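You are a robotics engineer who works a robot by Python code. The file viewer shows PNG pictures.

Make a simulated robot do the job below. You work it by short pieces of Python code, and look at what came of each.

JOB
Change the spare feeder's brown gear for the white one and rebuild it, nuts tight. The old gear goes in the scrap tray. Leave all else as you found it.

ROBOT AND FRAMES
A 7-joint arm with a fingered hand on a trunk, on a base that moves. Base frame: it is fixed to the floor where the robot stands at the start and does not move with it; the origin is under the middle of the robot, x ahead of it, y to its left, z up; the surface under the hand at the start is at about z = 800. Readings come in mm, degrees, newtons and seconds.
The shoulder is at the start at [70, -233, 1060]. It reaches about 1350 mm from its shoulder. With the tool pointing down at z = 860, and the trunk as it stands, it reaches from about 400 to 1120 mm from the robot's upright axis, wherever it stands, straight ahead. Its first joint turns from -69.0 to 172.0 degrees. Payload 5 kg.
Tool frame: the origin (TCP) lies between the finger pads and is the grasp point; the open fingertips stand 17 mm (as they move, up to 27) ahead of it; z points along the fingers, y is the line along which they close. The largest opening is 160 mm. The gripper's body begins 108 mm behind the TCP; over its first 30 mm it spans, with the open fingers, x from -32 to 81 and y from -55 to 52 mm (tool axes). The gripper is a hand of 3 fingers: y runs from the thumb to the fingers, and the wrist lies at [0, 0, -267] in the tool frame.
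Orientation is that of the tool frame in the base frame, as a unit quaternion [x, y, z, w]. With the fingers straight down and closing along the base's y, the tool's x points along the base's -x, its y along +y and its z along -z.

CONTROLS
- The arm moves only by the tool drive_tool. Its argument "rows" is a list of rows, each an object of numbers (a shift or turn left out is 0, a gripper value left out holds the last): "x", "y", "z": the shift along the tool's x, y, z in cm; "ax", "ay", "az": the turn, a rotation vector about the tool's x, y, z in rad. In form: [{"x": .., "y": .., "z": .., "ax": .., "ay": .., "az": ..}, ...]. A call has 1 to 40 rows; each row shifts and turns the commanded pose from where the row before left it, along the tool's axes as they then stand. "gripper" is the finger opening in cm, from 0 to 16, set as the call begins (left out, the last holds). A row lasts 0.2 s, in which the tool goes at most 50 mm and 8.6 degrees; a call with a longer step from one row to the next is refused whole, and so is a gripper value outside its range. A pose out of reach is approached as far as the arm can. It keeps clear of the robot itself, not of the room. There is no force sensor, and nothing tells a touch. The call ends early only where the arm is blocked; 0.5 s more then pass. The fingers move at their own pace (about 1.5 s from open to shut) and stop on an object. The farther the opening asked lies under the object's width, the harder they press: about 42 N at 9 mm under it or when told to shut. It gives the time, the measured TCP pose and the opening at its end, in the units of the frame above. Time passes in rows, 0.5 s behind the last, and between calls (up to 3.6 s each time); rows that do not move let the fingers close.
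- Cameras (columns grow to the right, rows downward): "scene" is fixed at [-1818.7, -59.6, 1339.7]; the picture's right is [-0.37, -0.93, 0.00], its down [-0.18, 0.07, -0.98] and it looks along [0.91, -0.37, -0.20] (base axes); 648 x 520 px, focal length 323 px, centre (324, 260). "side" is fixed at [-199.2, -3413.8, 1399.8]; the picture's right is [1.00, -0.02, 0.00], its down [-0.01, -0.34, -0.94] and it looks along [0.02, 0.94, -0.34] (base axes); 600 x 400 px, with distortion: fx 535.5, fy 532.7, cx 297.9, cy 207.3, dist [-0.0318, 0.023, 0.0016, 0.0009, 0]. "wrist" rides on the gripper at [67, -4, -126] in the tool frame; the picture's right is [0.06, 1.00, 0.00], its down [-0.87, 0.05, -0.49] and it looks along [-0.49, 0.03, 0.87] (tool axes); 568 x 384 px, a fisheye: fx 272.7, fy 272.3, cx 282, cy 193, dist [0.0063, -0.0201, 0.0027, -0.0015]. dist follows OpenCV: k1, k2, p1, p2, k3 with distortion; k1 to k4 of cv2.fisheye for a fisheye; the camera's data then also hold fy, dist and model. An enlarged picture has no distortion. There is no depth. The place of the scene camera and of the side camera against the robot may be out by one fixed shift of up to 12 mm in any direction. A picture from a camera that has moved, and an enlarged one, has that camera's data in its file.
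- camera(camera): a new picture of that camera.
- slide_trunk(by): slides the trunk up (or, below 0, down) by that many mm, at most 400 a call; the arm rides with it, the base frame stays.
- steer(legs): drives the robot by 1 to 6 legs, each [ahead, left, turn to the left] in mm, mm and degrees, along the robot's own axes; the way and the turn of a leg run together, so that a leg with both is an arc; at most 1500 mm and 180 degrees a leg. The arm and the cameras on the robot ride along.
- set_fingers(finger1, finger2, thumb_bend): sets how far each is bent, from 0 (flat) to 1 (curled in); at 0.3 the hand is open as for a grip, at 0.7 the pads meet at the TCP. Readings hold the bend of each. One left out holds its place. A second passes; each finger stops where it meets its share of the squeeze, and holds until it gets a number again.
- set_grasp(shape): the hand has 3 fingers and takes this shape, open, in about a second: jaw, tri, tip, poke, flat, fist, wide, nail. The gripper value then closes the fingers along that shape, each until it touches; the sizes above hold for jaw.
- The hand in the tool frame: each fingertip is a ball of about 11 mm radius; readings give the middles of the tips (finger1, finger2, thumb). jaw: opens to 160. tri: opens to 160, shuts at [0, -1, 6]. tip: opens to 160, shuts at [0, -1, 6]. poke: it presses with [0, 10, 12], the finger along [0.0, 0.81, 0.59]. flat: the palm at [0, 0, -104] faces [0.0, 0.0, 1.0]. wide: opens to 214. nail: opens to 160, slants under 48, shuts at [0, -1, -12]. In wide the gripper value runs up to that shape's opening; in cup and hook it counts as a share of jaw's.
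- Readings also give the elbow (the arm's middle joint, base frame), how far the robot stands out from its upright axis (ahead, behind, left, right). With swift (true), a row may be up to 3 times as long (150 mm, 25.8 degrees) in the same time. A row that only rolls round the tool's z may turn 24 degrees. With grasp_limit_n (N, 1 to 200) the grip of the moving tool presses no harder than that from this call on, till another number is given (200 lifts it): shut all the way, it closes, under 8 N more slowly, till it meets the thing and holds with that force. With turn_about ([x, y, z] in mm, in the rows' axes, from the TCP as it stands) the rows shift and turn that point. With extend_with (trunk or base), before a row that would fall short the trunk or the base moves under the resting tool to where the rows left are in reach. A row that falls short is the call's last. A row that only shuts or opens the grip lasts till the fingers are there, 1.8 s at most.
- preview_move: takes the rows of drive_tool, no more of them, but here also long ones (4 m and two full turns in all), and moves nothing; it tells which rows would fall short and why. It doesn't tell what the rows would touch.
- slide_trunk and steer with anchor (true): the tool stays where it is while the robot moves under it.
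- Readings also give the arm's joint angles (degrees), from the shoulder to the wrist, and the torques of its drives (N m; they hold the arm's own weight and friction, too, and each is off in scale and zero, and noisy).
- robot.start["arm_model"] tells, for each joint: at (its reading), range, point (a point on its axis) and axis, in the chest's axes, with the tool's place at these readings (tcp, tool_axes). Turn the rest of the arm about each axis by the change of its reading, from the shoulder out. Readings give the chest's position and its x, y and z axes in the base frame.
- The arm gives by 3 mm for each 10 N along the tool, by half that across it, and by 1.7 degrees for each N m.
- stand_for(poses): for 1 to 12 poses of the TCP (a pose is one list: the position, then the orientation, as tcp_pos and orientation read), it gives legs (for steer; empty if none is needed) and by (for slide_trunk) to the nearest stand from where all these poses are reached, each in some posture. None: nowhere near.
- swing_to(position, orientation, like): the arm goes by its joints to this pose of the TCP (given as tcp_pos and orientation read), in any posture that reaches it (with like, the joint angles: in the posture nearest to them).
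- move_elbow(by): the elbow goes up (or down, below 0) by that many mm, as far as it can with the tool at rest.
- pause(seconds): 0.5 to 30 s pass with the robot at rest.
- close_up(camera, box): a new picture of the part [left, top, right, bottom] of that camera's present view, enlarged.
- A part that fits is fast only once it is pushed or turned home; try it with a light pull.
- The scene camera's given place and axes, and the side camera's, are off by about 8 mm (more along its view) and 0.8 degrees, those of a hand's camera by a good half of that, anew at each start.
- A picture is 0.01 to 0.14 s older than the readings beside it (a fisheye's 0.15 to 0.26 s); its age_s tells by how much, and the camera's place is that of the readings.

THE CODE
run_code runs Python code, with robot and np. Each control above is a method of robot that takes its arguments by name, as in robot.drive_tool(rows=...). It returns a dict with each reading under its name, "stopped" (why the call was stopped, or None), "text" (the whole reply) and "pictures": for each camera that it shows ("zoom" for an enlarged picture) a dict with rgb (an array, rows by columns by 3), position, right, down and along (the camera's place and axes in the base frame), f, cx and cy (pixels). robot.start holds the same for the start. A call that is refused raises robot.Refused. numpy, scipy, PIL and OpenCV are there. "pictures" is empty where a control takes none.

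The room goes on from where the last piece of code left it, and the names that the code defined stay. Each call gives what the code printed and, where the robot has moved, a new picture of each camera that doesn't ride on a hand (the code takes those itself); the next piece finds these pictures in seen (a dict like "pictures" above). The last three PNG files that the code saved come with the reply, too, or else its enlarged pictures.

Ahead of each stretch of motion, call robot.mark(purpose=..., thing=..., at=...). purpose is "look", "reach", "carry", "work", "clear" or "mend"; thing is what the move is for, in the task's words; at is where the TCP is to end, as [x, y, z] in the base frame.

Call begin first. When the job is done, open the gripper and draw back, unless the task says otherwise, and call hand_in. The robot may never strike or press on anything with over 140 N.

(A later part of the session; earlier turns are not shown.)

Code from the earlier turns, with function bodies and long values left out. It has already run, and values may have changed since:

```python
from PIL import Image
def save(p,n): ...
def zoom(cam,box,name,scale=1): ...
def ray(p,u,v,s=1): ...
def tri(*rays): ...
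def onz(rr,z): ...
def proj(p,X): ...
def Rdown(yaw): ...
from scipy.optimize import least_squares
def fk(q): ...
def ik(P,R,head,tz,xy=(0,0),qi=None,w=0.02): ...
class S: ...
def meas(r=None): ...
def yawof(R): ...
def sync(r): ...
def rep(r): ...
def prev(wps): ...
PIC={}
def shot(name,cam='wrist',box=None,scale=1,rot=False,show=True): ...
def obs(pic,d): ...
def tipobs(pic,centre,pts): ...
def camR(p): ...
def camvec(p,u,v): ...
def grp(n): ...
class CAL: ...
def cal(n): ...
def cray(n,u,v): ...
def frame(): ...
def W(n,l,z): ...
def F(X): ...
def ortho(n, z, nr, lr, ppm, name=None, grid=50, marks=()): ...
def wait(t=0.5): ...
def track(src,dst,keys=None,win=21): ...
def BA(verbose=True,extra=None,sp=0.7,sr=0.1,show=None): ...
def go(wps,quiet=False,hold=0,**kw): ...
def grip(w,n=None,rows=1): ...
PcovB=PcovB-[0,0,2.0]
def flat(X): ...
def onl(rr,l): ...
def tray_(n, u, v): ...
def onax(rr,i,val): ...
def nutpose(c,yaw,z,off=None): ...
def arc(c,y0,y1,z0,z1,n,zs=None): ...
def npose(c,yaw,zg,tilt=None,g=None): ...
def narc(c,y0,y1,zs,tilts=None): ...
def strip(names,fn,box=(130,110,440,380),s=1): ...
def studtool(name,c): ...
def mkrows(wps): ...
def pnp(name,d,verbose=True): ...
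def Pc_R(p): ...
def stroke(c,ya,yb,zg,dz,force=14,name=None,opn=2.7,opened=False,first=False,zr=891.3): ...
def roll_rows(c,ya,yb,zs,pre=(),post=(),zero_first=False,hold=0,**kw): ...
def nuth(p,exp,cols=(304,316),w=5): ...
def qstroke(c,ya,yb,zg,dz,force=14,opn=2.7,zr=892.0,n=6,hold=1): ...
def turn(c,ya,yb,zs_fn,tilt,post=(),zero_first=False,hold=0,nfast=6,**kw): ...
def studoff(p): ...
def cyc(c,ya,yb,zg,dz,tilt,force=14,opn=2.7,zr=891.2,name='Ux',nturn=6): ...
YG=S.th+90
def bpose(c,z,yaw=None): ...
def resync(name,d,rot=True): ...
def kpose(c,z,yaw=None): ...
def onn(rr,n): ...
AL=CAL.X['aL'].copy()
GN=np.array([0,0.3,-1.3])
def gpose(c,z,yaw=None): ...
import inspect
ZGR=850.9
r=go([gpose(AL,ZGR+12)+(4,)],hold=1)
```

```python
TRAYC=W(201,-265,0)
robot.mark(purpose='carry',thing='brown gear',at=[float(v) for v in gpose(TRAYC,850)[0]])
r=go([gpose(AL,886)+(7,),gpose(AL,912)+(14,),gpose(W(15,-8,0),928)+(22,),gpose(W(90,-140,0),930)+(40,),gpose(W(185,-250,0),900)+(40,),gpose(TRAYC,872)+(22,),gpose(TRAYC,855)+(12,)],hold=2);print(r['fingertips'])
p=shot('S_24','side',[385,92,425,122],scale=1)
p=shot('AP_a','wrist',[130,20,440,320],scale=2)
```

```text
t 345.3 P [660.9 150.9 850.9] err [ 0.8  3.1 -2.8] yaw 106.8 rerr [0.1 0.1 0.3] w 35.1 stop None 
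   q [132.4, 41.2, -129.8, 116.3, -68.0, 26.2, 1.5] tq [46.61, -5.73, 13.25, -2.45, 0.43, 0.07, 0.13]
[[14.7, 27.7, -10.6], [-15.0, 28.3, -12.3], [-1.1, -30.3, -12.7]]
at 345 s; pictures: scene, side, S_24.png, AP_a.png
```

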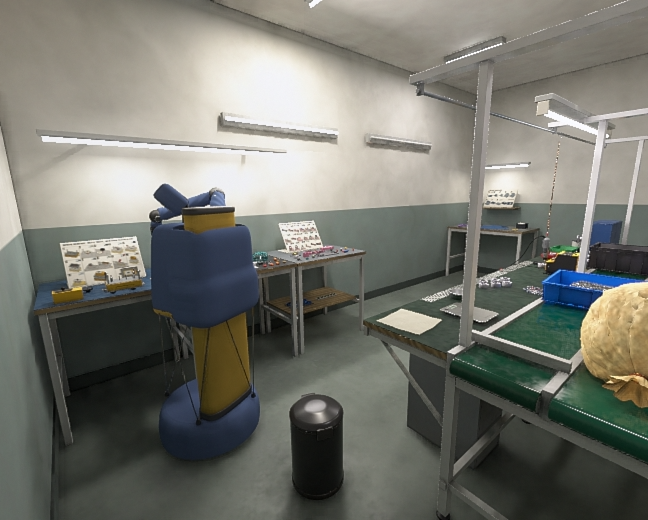

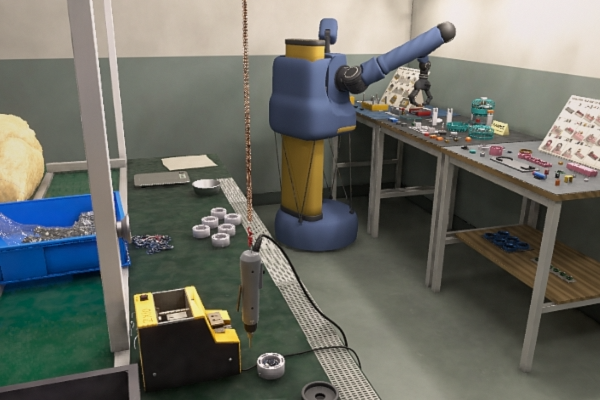

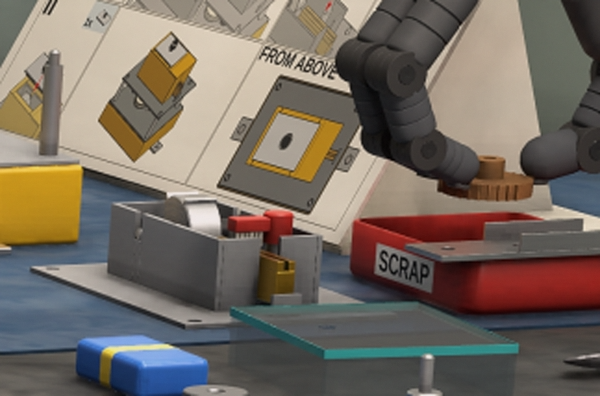

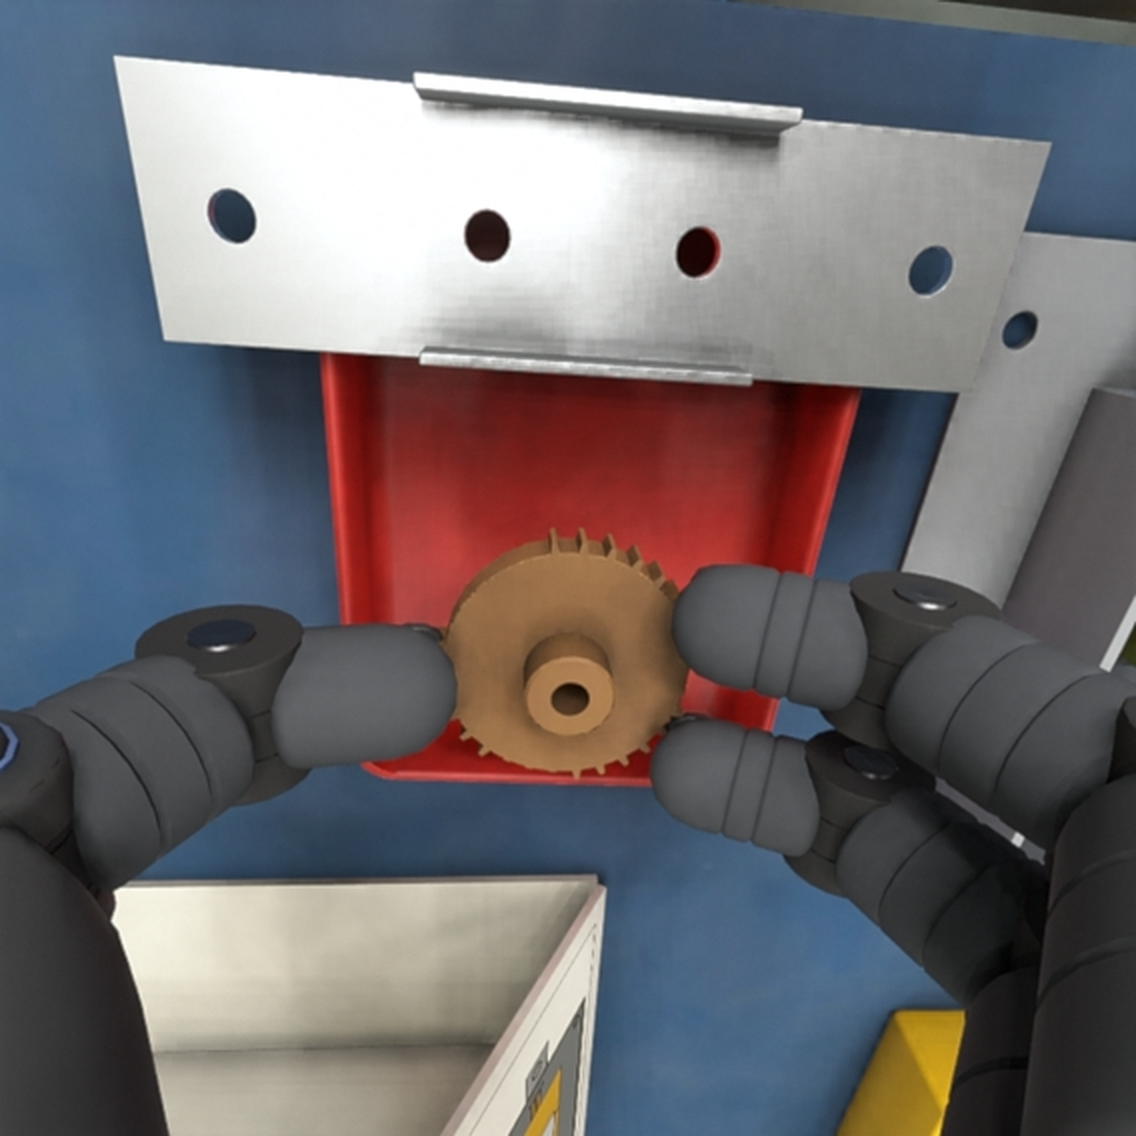

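```python
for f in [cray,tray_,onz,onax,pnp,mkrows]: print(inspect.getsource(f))
o,d=tray_('AP_a',221,633);print('thumb cap',[ (o+d*(x-o[0])/d[0]).round(1) for x in (11,12,13)])
o,d=tray_('AP_a',925,596);print('finger cap',[ (o+d*(x-o[0])/d[0]).round(1) for x in (26,27,28)])
for nm,uv in dict(a=(325,360),b=(343,615),c=(858,395),d=(776,705),e=(500,783),f=(640,785),h1=(232,215),h2=(487,235),h3=(698,251),h4=(930,270)).items():
    print(nm,F(onz(cray('AP_a',*uv),831 if nm[0]!='h' else 835)).round(1))
print(F(S.P),F(meas()[0]))
```

```text
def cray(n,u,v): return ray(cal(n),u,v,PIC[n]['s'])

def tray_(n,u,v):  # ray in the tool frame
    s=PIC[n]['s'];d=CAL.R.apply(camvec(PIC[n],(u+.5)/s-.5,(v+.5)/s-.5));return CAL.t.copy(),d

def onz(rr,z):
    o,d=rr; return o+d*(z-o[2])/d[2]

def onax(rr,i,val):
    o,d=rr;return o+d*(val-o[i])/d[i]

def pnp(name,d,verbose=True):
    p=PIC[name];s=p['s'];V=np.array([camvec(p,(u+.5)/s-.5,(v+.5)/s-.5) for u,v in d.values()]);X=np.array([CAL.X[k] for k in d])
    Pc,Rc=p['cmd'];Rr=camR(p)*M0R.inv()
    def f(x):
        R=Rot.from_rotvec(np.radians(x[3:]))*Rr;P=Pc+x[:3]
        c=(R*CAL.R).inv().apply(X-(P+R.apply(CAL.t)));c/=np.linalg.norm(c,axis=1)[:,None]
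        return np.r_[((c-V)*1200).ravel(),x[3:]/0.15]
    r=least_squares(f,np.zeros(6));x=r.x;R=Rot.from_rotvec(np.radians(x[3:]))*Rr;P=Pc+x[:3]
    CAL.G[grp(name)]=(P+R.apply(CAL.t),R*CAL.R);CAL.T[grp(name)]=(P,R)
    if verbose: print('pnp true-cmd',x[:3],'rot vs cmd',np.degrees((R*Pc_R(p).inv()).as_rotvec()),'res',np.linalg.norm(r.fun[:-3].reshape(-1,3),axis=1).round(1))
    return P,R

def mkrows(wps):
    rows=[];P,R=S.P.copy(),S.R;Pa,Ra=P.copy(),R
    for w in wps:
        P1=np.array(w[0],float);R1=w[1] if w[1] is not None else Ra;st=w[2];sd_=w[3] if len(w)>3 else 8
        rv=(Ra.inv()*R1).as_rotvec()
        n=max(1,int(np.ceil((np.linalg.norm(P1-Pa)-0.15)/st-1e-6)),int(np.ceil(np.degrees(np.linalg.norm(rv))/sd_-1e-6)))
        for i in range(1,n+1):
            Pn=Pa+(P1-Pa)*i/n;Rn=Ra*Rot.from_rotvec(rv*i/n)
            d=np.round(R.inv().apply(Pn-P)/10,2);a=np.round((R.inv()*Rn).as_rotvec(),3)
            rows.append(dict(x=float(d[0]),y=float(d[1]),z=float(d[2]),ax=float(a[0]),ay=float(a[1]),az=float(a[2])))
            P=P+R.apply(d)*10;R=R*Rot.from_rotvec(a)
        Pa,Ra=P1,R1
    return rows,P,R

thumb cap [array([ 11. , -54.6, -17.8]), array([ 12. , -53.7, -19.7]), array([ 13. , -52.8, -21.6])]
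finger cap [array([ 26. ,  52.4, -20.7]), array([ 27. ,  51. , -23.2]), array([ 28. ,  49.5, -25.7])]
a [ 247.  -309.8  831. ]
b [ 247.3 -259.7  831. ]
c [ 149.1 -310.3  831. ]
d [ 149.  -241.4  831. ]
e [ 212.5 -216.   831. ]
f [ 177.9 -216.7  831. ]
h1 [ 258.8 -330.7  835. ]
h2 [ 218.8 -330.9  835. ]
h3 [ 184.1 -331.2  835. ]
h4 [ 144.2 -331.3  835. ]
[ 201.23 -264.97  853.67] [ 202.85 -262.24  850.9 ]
at 345 s; pictures: none, as the robot has not moved
```

```python
S.P=meas()[0].copy()
TRAYC=W(198,-264,0)
Pq,Rq=npose(TRAYC,YG,828.0,1,GN);print(Pq)
robot.mark(purpose='carry',thing='brown gear',at=[float(v) for v in Pq])
r=go([npose(TRAYC,YG,836,0,GN)+(9,),(Pq,Rq,4.5)],hold=1)
p=shot('S_25','side',[400,98,430,120],scale=1)
```

```text
[657.05 147.93 826.71]
t 346.5 P [656.8 147.  829.8] err [-0.3 -0.9  3.1] yaw 106.8 rerr [-0.   0.2  0.4] w 35.1 stop None 
   q [129.6, 42.9, -127.2, 119.6, -69.1, 19.1, 4.0] tq [47.07, -5.53, 14.37, -2.8, 0.39, 0.03, -0.05]
at 347 s; pictures: scene, side, S_25.png
```

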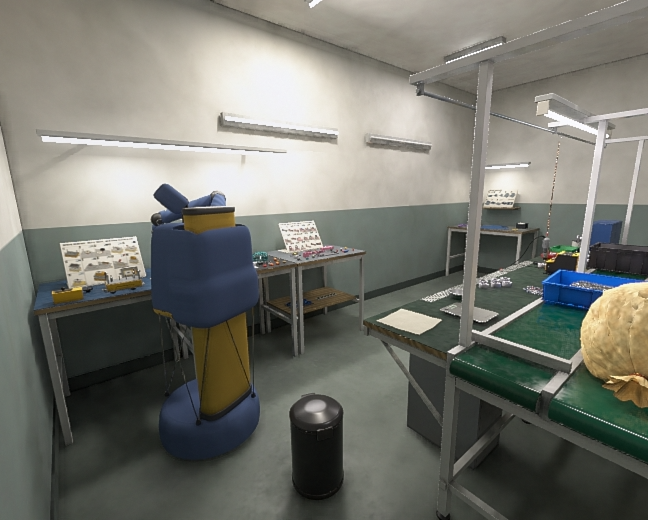

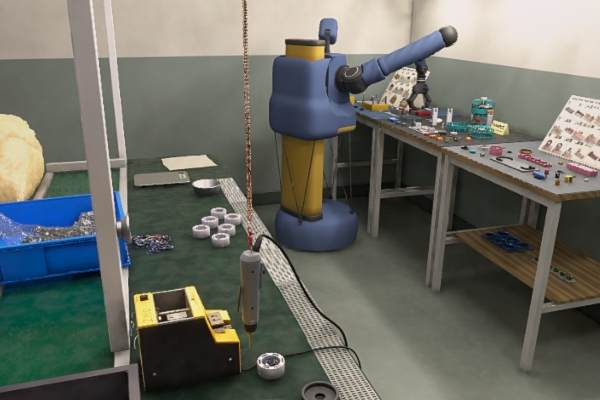

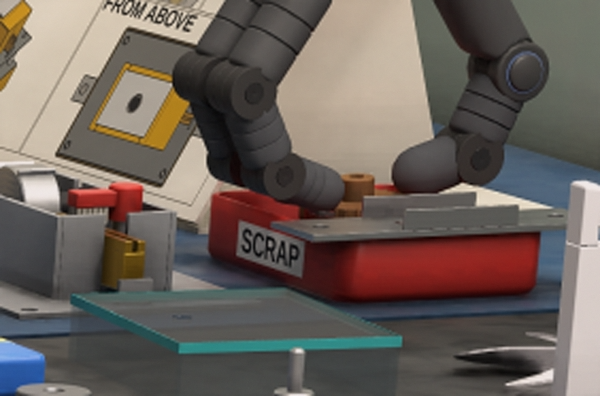

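```python
S.P=S.P+np.array([-0.8,-3.1,2.8])
robot.mark(purpose='clear',thing='brown gear',at=[float(v) for v in S.P])
r=grip(4.5,8,rows=2)
p=shot('AQ_a','wrist',[130,20,440,320],scale=2)
```

```text
t 347.7 P [657.  147.1 830. ] err [0.7 2.3 0.5] yaw 106.8 rerr [-0.   0.2  0.4] w 46.9 stop None 
   q [129.6, 42.9, -127.2, 119.6, -69.1, 19.1, 4.0] tq [45.73, -6.5, 12.4, -2.3, 0.38, 0.06, -0.07]
   tips [[15.5, 32.9, -11.1], [-14.9, 32.0, -11.8], [0.2, -35.0, -13.2]] [0.63, 0.63, 0.47]
at 348 s; pictures: scene, side, AQ_a.png
```

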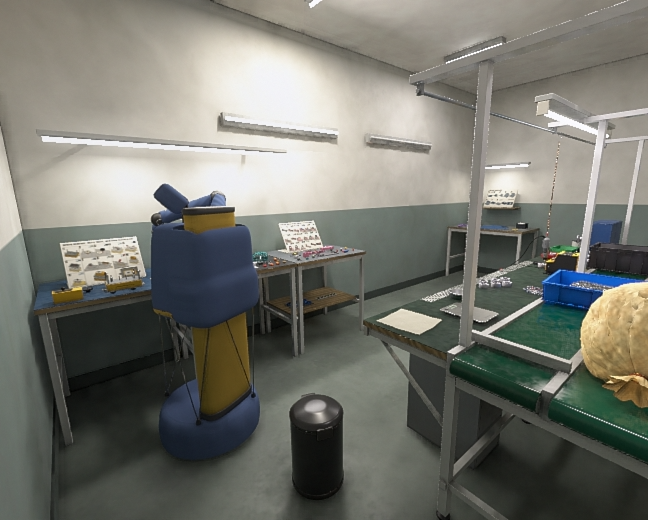

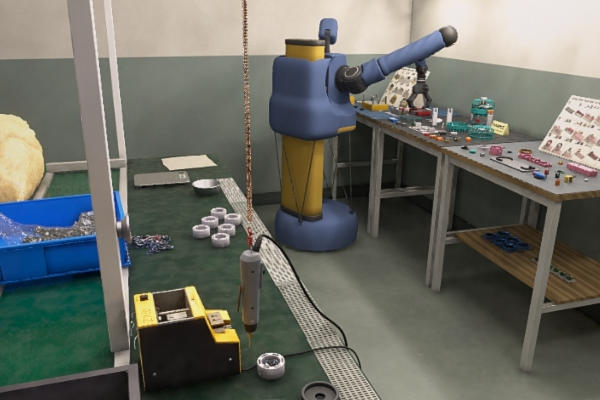

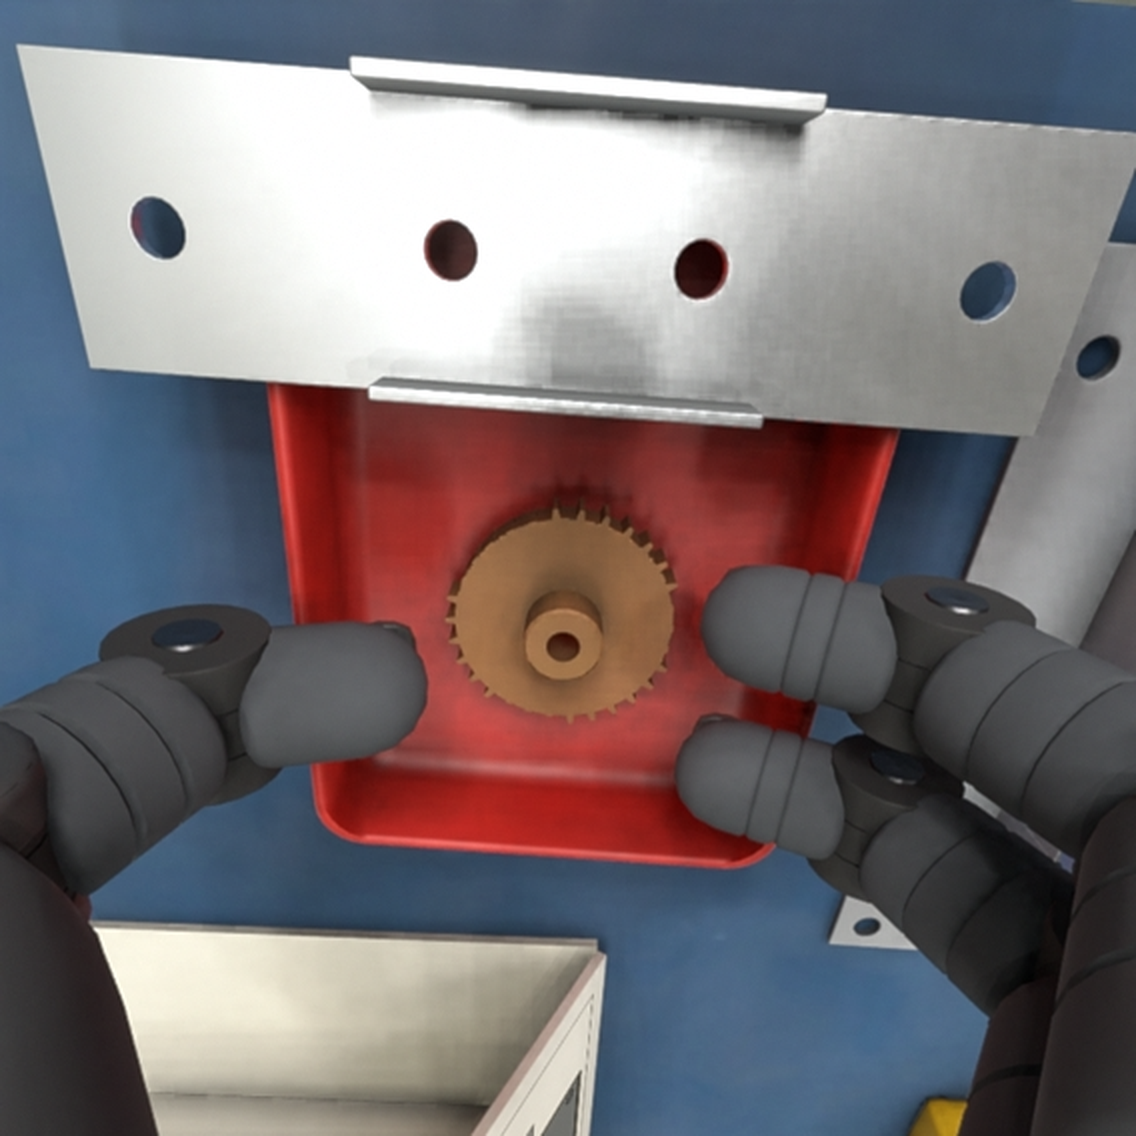

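```python
print([k for k in PIC][-60:])
im=Image.fromarray(np.asarray(PIC['AM_f']['rgb']).astype('uint8'));im=im.resize((im.width*2,im.height*2),Image.LANCZOS);im.save('t.png')
WG=W(16,292,0)
for yw in (36.5,176.5):
    print(yw);prev([gpose(TRAYC,880)+(500,90),gpose(W(60,-60,0),930)+(500,90),gpose(WG,850,yw)+(500,90),gpose(WG,805,yw)+(500,90)])
```

```text
['L8', 'L9a', 'L9', 'L10', 'L11a', 'L11', 'L12a', 'L12', 'L13a', 'L13', 'C_10', 'L14a', 'L14', 'L15a', 'L15', 'L16a', 'L16', 'C_11', 'X3', 'C_12', 'AA_f', 'AB_f', 'AC_f', 'C_13', 'AD_f', 'AE', 'S_14', 'S_15', 'AF_f', 'C_14', 'AG_f', 'AH_f', 'AH_g', 'AI_f', 'AJ_f', 'C_15', 'AK_f', 'C_16', 'AL_f', 'AM_f', 'S_16', 'S_17', 'C_17', 'AN_f', 'S_18', 'AO_f', 'S_19', 'C_18', 'S_20', 'AP_f', 'S_21', 'AN_a', 'S_22', 'AN_b', 'S_23', 'AO_a', 'S_24', 'AP_a', 'S_25', 'AQ_a']
36.5
4 every row is in reach
fingertips at the last pose, as now bent (base frame): [[293.0, 647.0, 816.0], [317.0, 665.0, 817.0], [346.0, 601.0, 814.0]]
176.5
4 every row is in reach
fingertips at the last pose, as now bent (base frame): [[337.0, 597.0, 816.0], [307.0, 599.0, 817.0], [326.0, 666.0, 814.0]]
at 348 s; pictures: scene, side, t.png
```

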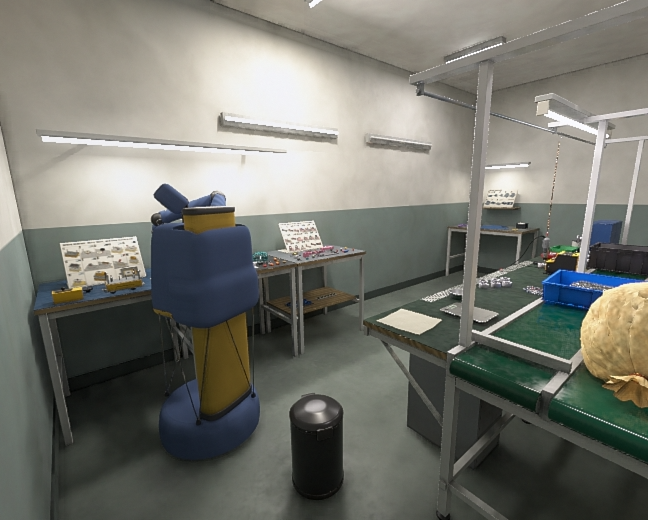

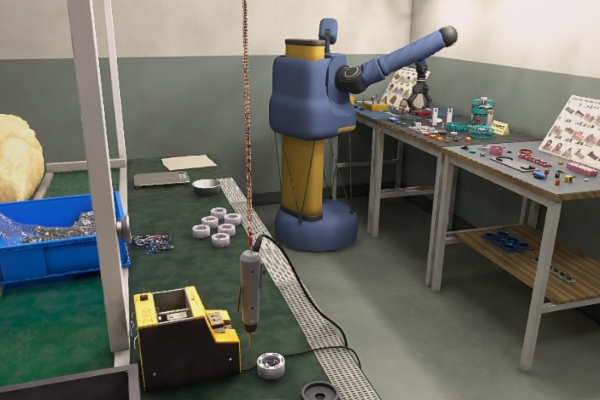

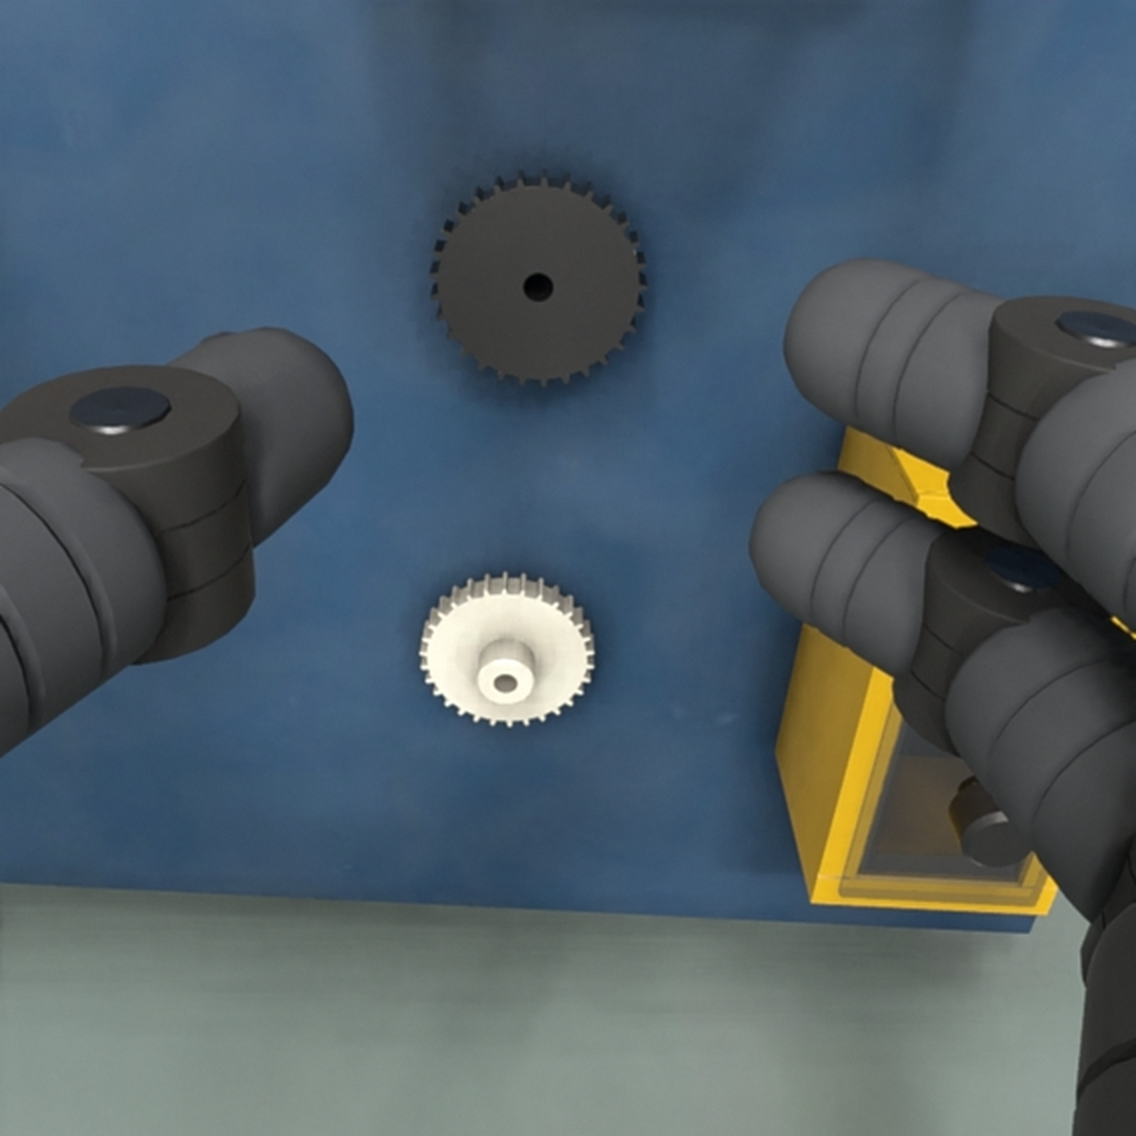

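```python
for nm,uv,z in [('white hub',(505,683),819.3),('white disc',(507,656),808.7),('black hole',(538,287),823),('cov bot',(776,750),801),('cov top',(811,903),857),('cov top2',(1048,913),857),('cov bot near',(848,428),801),('cov slope',(918,497),857),('wall',(500,903),801)]:
    print(nm,F(onz(cray('AM_f',*uv),z)).round(1))
print(F(PcovB))
```

```text
white hub [ 16.  296.  819.3]
white disc [ 15.9 295.1 808.7]
black hole [ 13.8 179.5 823. ]
cov bot [-68.4 332.1 801. ]
cov top [-68.4 333.  857. ]
cov top2 [-131.8  332.2  857. ]
cov bot near [-68.4 220.3 801. ]
cov slope [-67.9 207.5 857. ]
wall [ 13.4 408.1 801. ]
[-101.12  271.33  838.9 ]
at 348 s; pictures: none, as the robot has not moved
```

```python
WG=W(16,295.5,0)
robot.mark(purpose='reach',thing='white gear',at=[float(v) for v in gpose(WG,805.1)[0]])
r=go([npose(TRAYC,YG,850,0,GN)+(20,),gpose(W(180,-250,0),890)+(40,),gpose(W(90,-140,0),930)+(45,),gpose(W(20,0,0),935)+(48,),gpose(W(18,200,0),925)+(48,),gpose(W(17,280,0),895)+(44,),gpose(WG,865)+(30,),gpose(WG,842)+(14,)],hold=3)
p=shot('AR_a','wrist',[160,20,410,320],scale=2.2)
p=shot('C_20','scene',[45,255,105,310],scale=1)
```

```text
t 353.4 P [322.9 633.2 839.1] err [-1.   0.3 -1.6] yaw 106.7 rerr [ 0.1 -0.   0.2] w 46.8 stop None 
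   q [119.0, -13.2, -114.4, 76.3, -64.5, 37.0, 24.4] tq [57.56, 11.99, 12.36, -4.61, 0.52, -0.02, 0.17]
at 353 s; pictures: scene, side, AR_a.png, C_20.png
```

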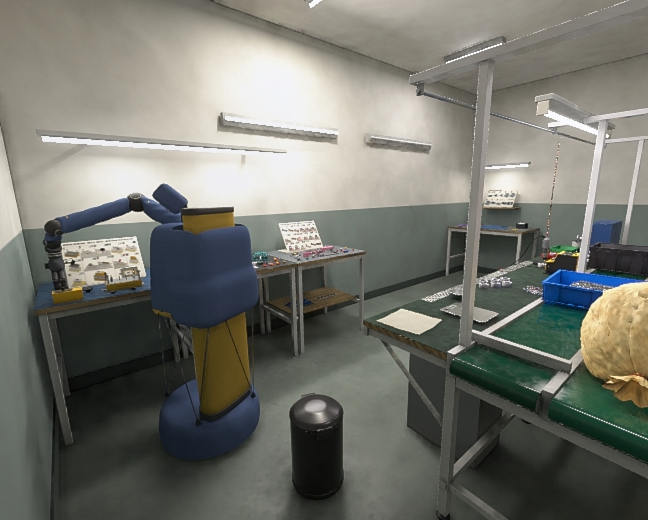

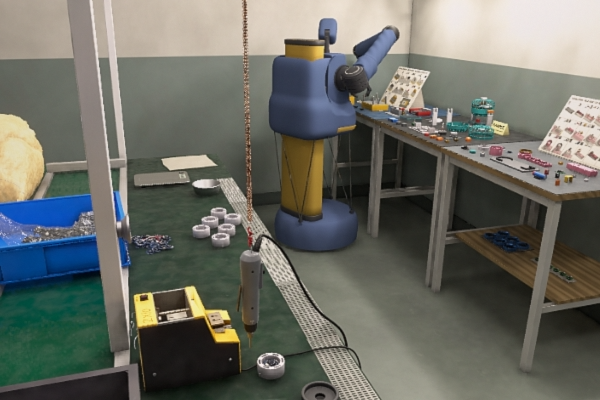

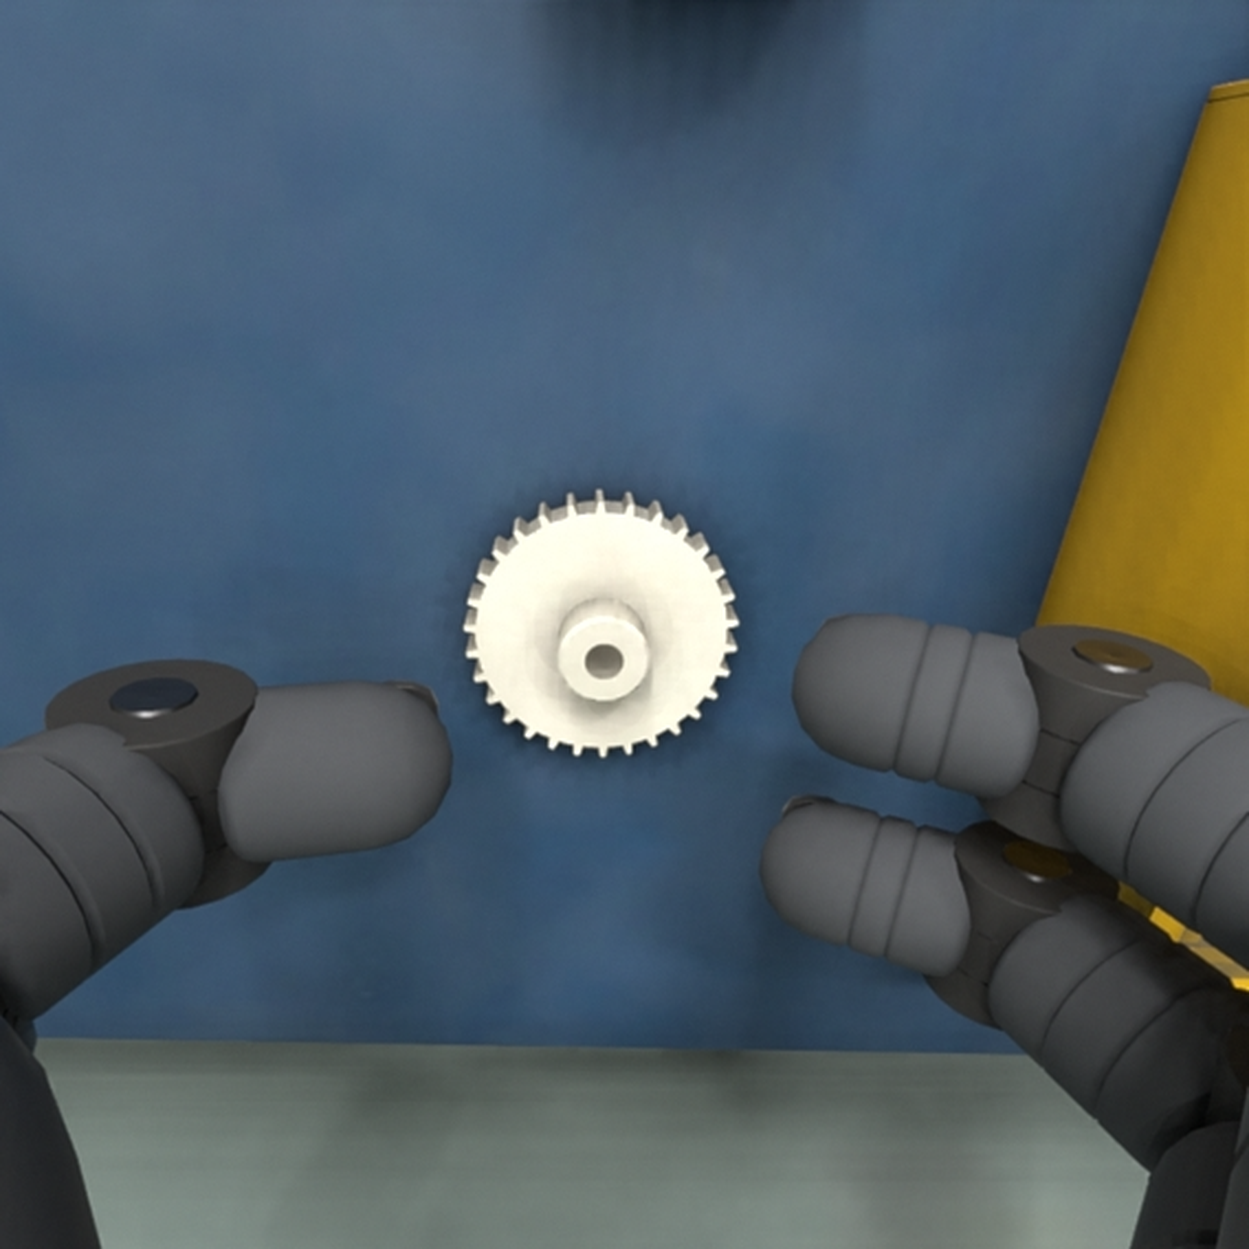

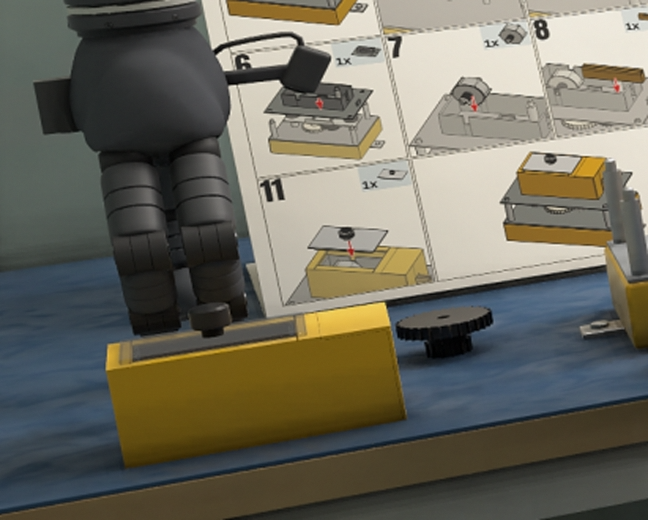

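```python
from scipy.signal import find_peaks
from scipy.ndimage import map_coordinates, gaussian_filter1d
def tips(name,c0,r0,kind,angs=None):
    p=PIC[name];s=p['s'];im=np.asarray(p['rgb']).astype(float)
    ch=(im[...,0]-im[...,2]) 
    c0=(np.array(c0)+.5)/s-.5;r0=r0/s
    A=np.radians(np.arange(0,360,0.5));rr=np.arange(0.8*r0,1.25*r0,0.1)
    V=map_coordinates(ch,[c0[1]+np.outer(np.sin(A),rr),c0[0]+np.outer(np.cos(A),rr)],order=1)
    th={'white':-25,'brown':25}[kind]
    R_=np.array([rr[np.nonzero(v>th)[0].max()] if (v>th).any() else rr[0] for v in V])
    Rs=gaussian_filter1d(R_,1.5,mode='wrap');pk,_=find_peaks(np.r_[Rs,Rs[:20]],prominence=1.5);pk=np.unique(pk%len(A))
    out=[((c0+R_[k]*np.array([np.cos(A[k]),np.sin(A[k])]))+.5)*s-.5 for k in pk]
    return np.array(out)
def fitgear(name,pts,Rt=24.,T=7.7,free=False):
    R=PIC[name]['cmd'][1];rays=[tray_(name,*q) for q in pts]
    o=R.apply(rays[0][0]);D=np.array([R.apply(r[1]) for r in rays])
    def f(x):
        a=o+D*((x[2]-o[2])/D[:,2])[:,None];b=o+D*((x[2]+T-o[2])/D[:,2])[:,None]
        return np.minimum(np.linalg.norm(a[:,:2]-x[:2],axis=1),np.linalg.norm(b[:,:2]-x[:2],axis=1))-Rt
    r=least_squares(f,[0,0,-20.],loss='soft_l1',f_scale=0.2);return r.x,r.fun.round(2)
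tw=tips('AR_a',(601,624),135,'white');print(len(tw));xw,res=fitgear('AR_a',tw);print('white',xw,res)
for nm in ('AN_a','AN_b','AO_a'):
    tb=tips(nm,(622,722),155,'brown');print(len(tb));xb,res=fitgear(nm,tb);print(nm,xb,res, PIC[nm]['cmd'][0])
print(S.P)
```

```text
26
white [  3.03  -3.56 -31.77] [-0.05 -0.15 -0.04  0.09  0.12 -0.01 -0.01 -0.13 -0.03 -0.02  0.2   0.1  -0.01 -0.09 -0.07  0.07 -0.06 -0.08  0.03  0.04  0.04  0.02 -0.   -0.02
  0.08  0.01]
17
AN_a [ 0.21 -1.36 -0.3 ] [-0.19 -0.04  0.08  0.07 -0.01 -0.06  0.03  0.01  0.06 -0.22  0.13 -0.12 -0.61  3.1   0.    0.05  0.06] [387.83 361.23 849.98]
15
AN_b [-0.23 -1.35 -0.89] [-0.05 -0.72 -0.14  0.14  0.02  0.02  0.21  0.11 -0.05 -0.67 -0.25  3.37  0.01  0.02  0.1 ] [387.81 361.22 849.58]
16
AO_a [ 0.   -1.89 -0.23] [-0.3  -0.72 -0.11  0.15  0.21  7.88  0.05 -0.01 -0.69 -0.33  0.05  4.32 -0.05  0.04 -0.04 -0.04] [387.74 361.2  861.6 ]
[323.92 632.94 840.71]
at 353 s; pictures: none, as the robot has not moved
```

```python
P0=S.P.copy();Rg=S.R
r=go([(P0+[2.6,-2.0,-16],Rg,16),(P0+[2.9,-2.1,-29],Rg,7)],hold=3)
p=shot('AS_a','wrist',[160,20,410,320],scale=2.2)
tw=tips('AS_a',(622,722),158,'white');print(len(tw));xw,res=fitgear('AS_a',tw);print('white',xw,res)
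p=shot('S_26','side',[345,88,385,115],scale=1)
```

```text
t 354.9 P [325.6 630.5 812.4] err [-1.2 -0.4  0.6] yaw 106.7 rerr [ 0.1 -0.   0.2] w 46.8 stop None 
   q [117.0, -12.9, -114.9, 77.0, -63.7, 34.9, 24.9] tq [60.66, 12.95, 13.02, -5.54, 0.54, 0.23, 0.11]
18
white [ 0.05 -0.33 -4.65] [ 0.17  0.01 -0.01 -0.11 -0.05 -0.04 -0.1  -0.    0.07  4.74 -0.04 -0.08 -0.   -0.05 -0.    0.    0.03 -0.  ]
at 355 s; pictures: scene, side, AS_a.png, S_26.png
```

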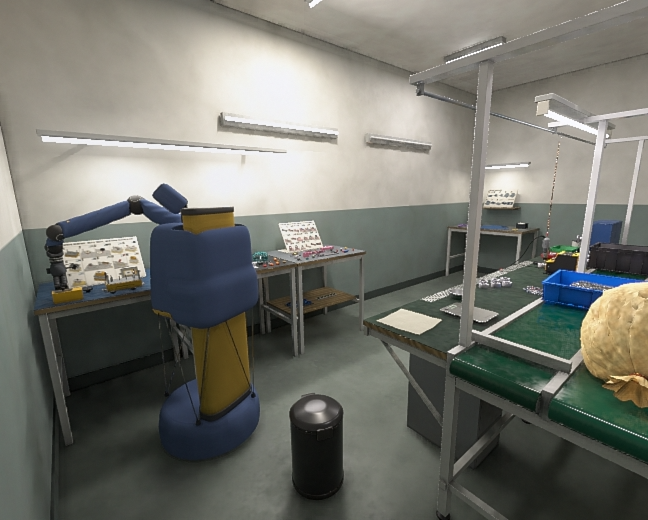

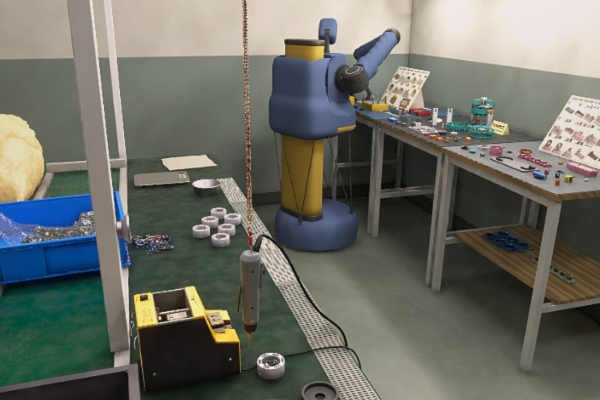

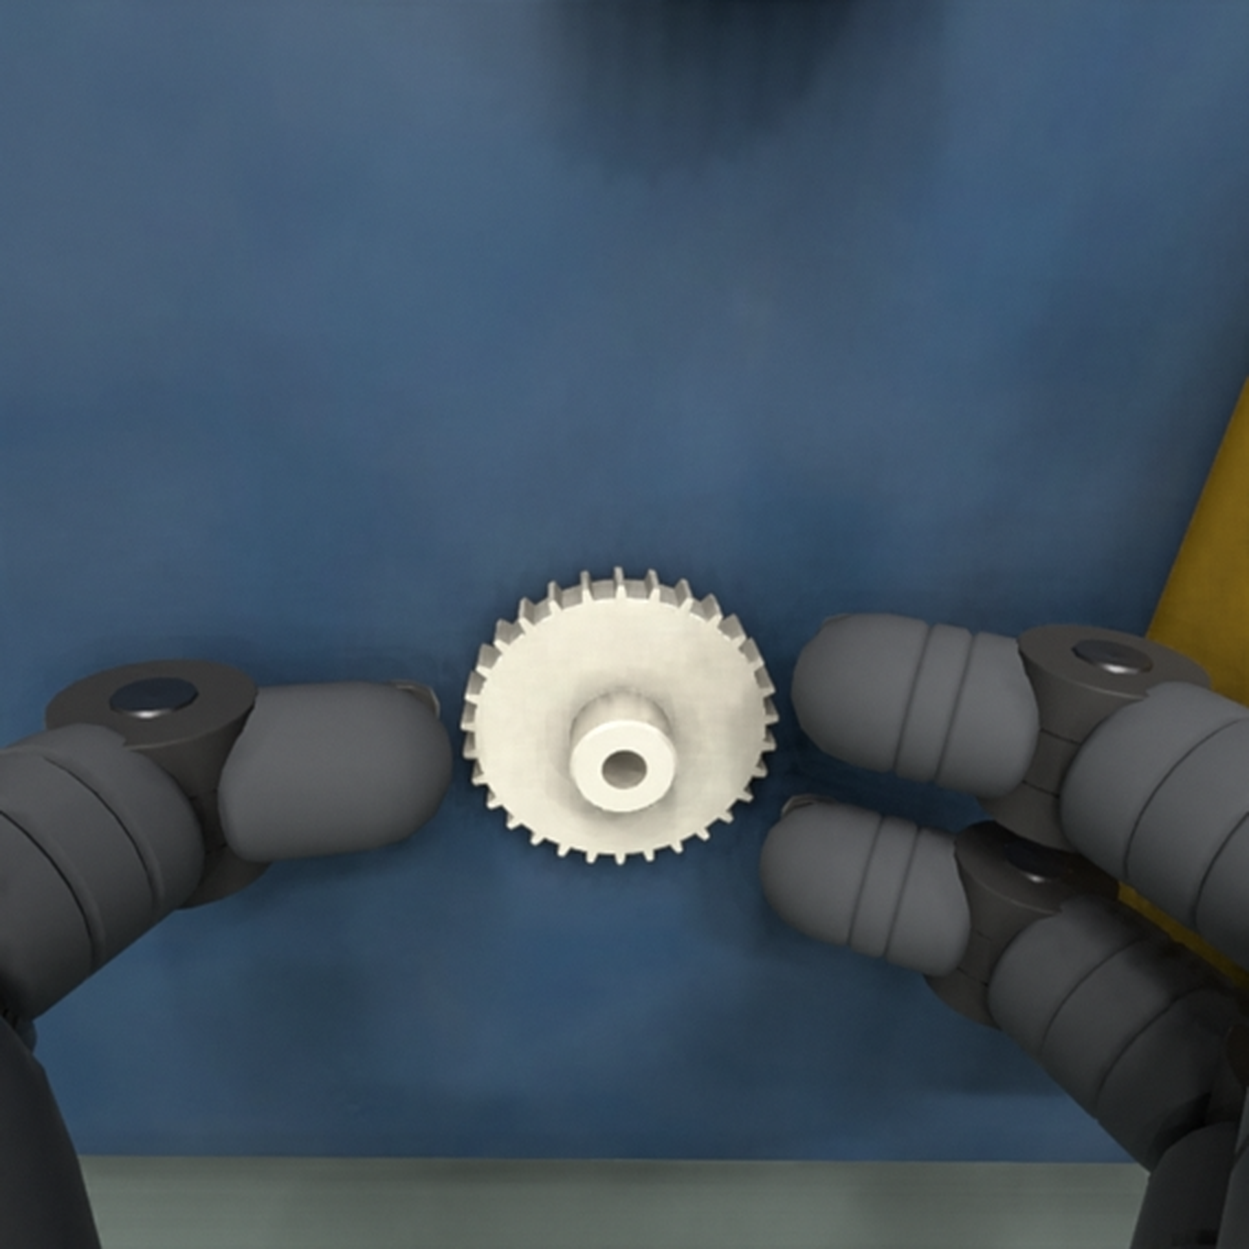

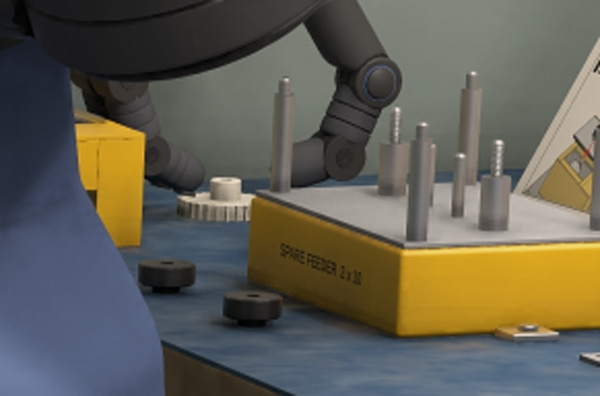

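```python
def rel(name,u,v,dz):
    R=PIC[name]['cmd'][1];o,d=tray_(name,u,v);o=R.apply(o);d=R.apply(d);return o+d*(dz-o[2])/d[2]
for dzb,dzw,dzw0 in ((15.3,7.0,-22.0),(13.3,5.0,-24.)):
    b=rel('AN_b',630,776,dzb);w=rel('AS_a',624,769,dzw);w0=rel('AR_a',604,660,dzw0)
    print(b.round(1),w.round(1),(w-b).round(1),(w0+PIC['AR_a']['cmd'][0]-S.P).round(1))
p=shot('S_27','side',[350,93,368,105],scale=1)
```

```text
[-0.3 -1.4 15.3] [-1.4  2.4  7. ] [-1.1  3.8 -8.3] [-1.1  1.   7. ]
[-0.8 -0.3 13.3] [-1.9  3.5  5. ] [-1.1  3.8 -8.3] [-1.5  1.9  5. ]
at 355 s; pictures: S_27.png
```

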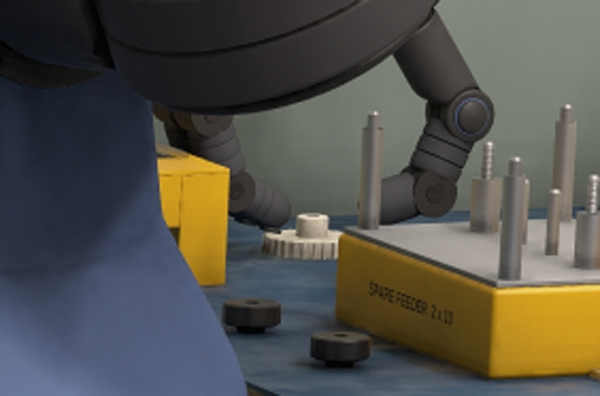

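```python
r=go([(S.P+[-1.0,3.3,-7.3],Rg,4)],hold=2)
p=shot('AT_a','wrist',[160,20,410,320],scale=2.2)
tw=tips('AT_a',(622,722),162,'white');print(len(tw));xw,res=fitgear('AT_a',tw);print('white',xw,res)
p=shot('S_28','side',[345,92,375,112],scale=1)
a=np.asarray(PIC['S_28']['rgb']);b=np.asarray(PIC['S_21']['rgb'])
A=Image.fromarray(a[120:300,100:400].astype('uint8')).resize((1200,720),Image.LANCZOS);B=Image.fromarray(b[140:320,100:400].astype('uint8')).resize((1200,720),Image.LANCZOS)
im=Image.new('RGB',(1200,1440));im.paste(A,(0,0));im.paste(B,(0,720));im.save('t.png')
```

```text
t 355.8 P [324.2 634.5 803.5] err [-1.7  0.3 -0.9] yaw 106.7 rerr [ 0.  -0.1  0.2] w 46.8 stop None 
   q [116.5, -13.4, -115.2, 76.3, -63.5, 34.6, 24.8] tq [58.98, 12.04, 12.47, -5.35, 0.62, 0.06, -0.08]
17
white [ 1.2  -4.21  2.39] [ 0.18  0.07 -0.09 -0.13  0.   -0.04 -0.12  4.41  0.05 -0.01 -0.02 -0.01 -0.06 -0.06 -0.02  0.04  0.  ]
at 356 s; pictures: scene, side, AT_a.png, S_28.png, t.png
```

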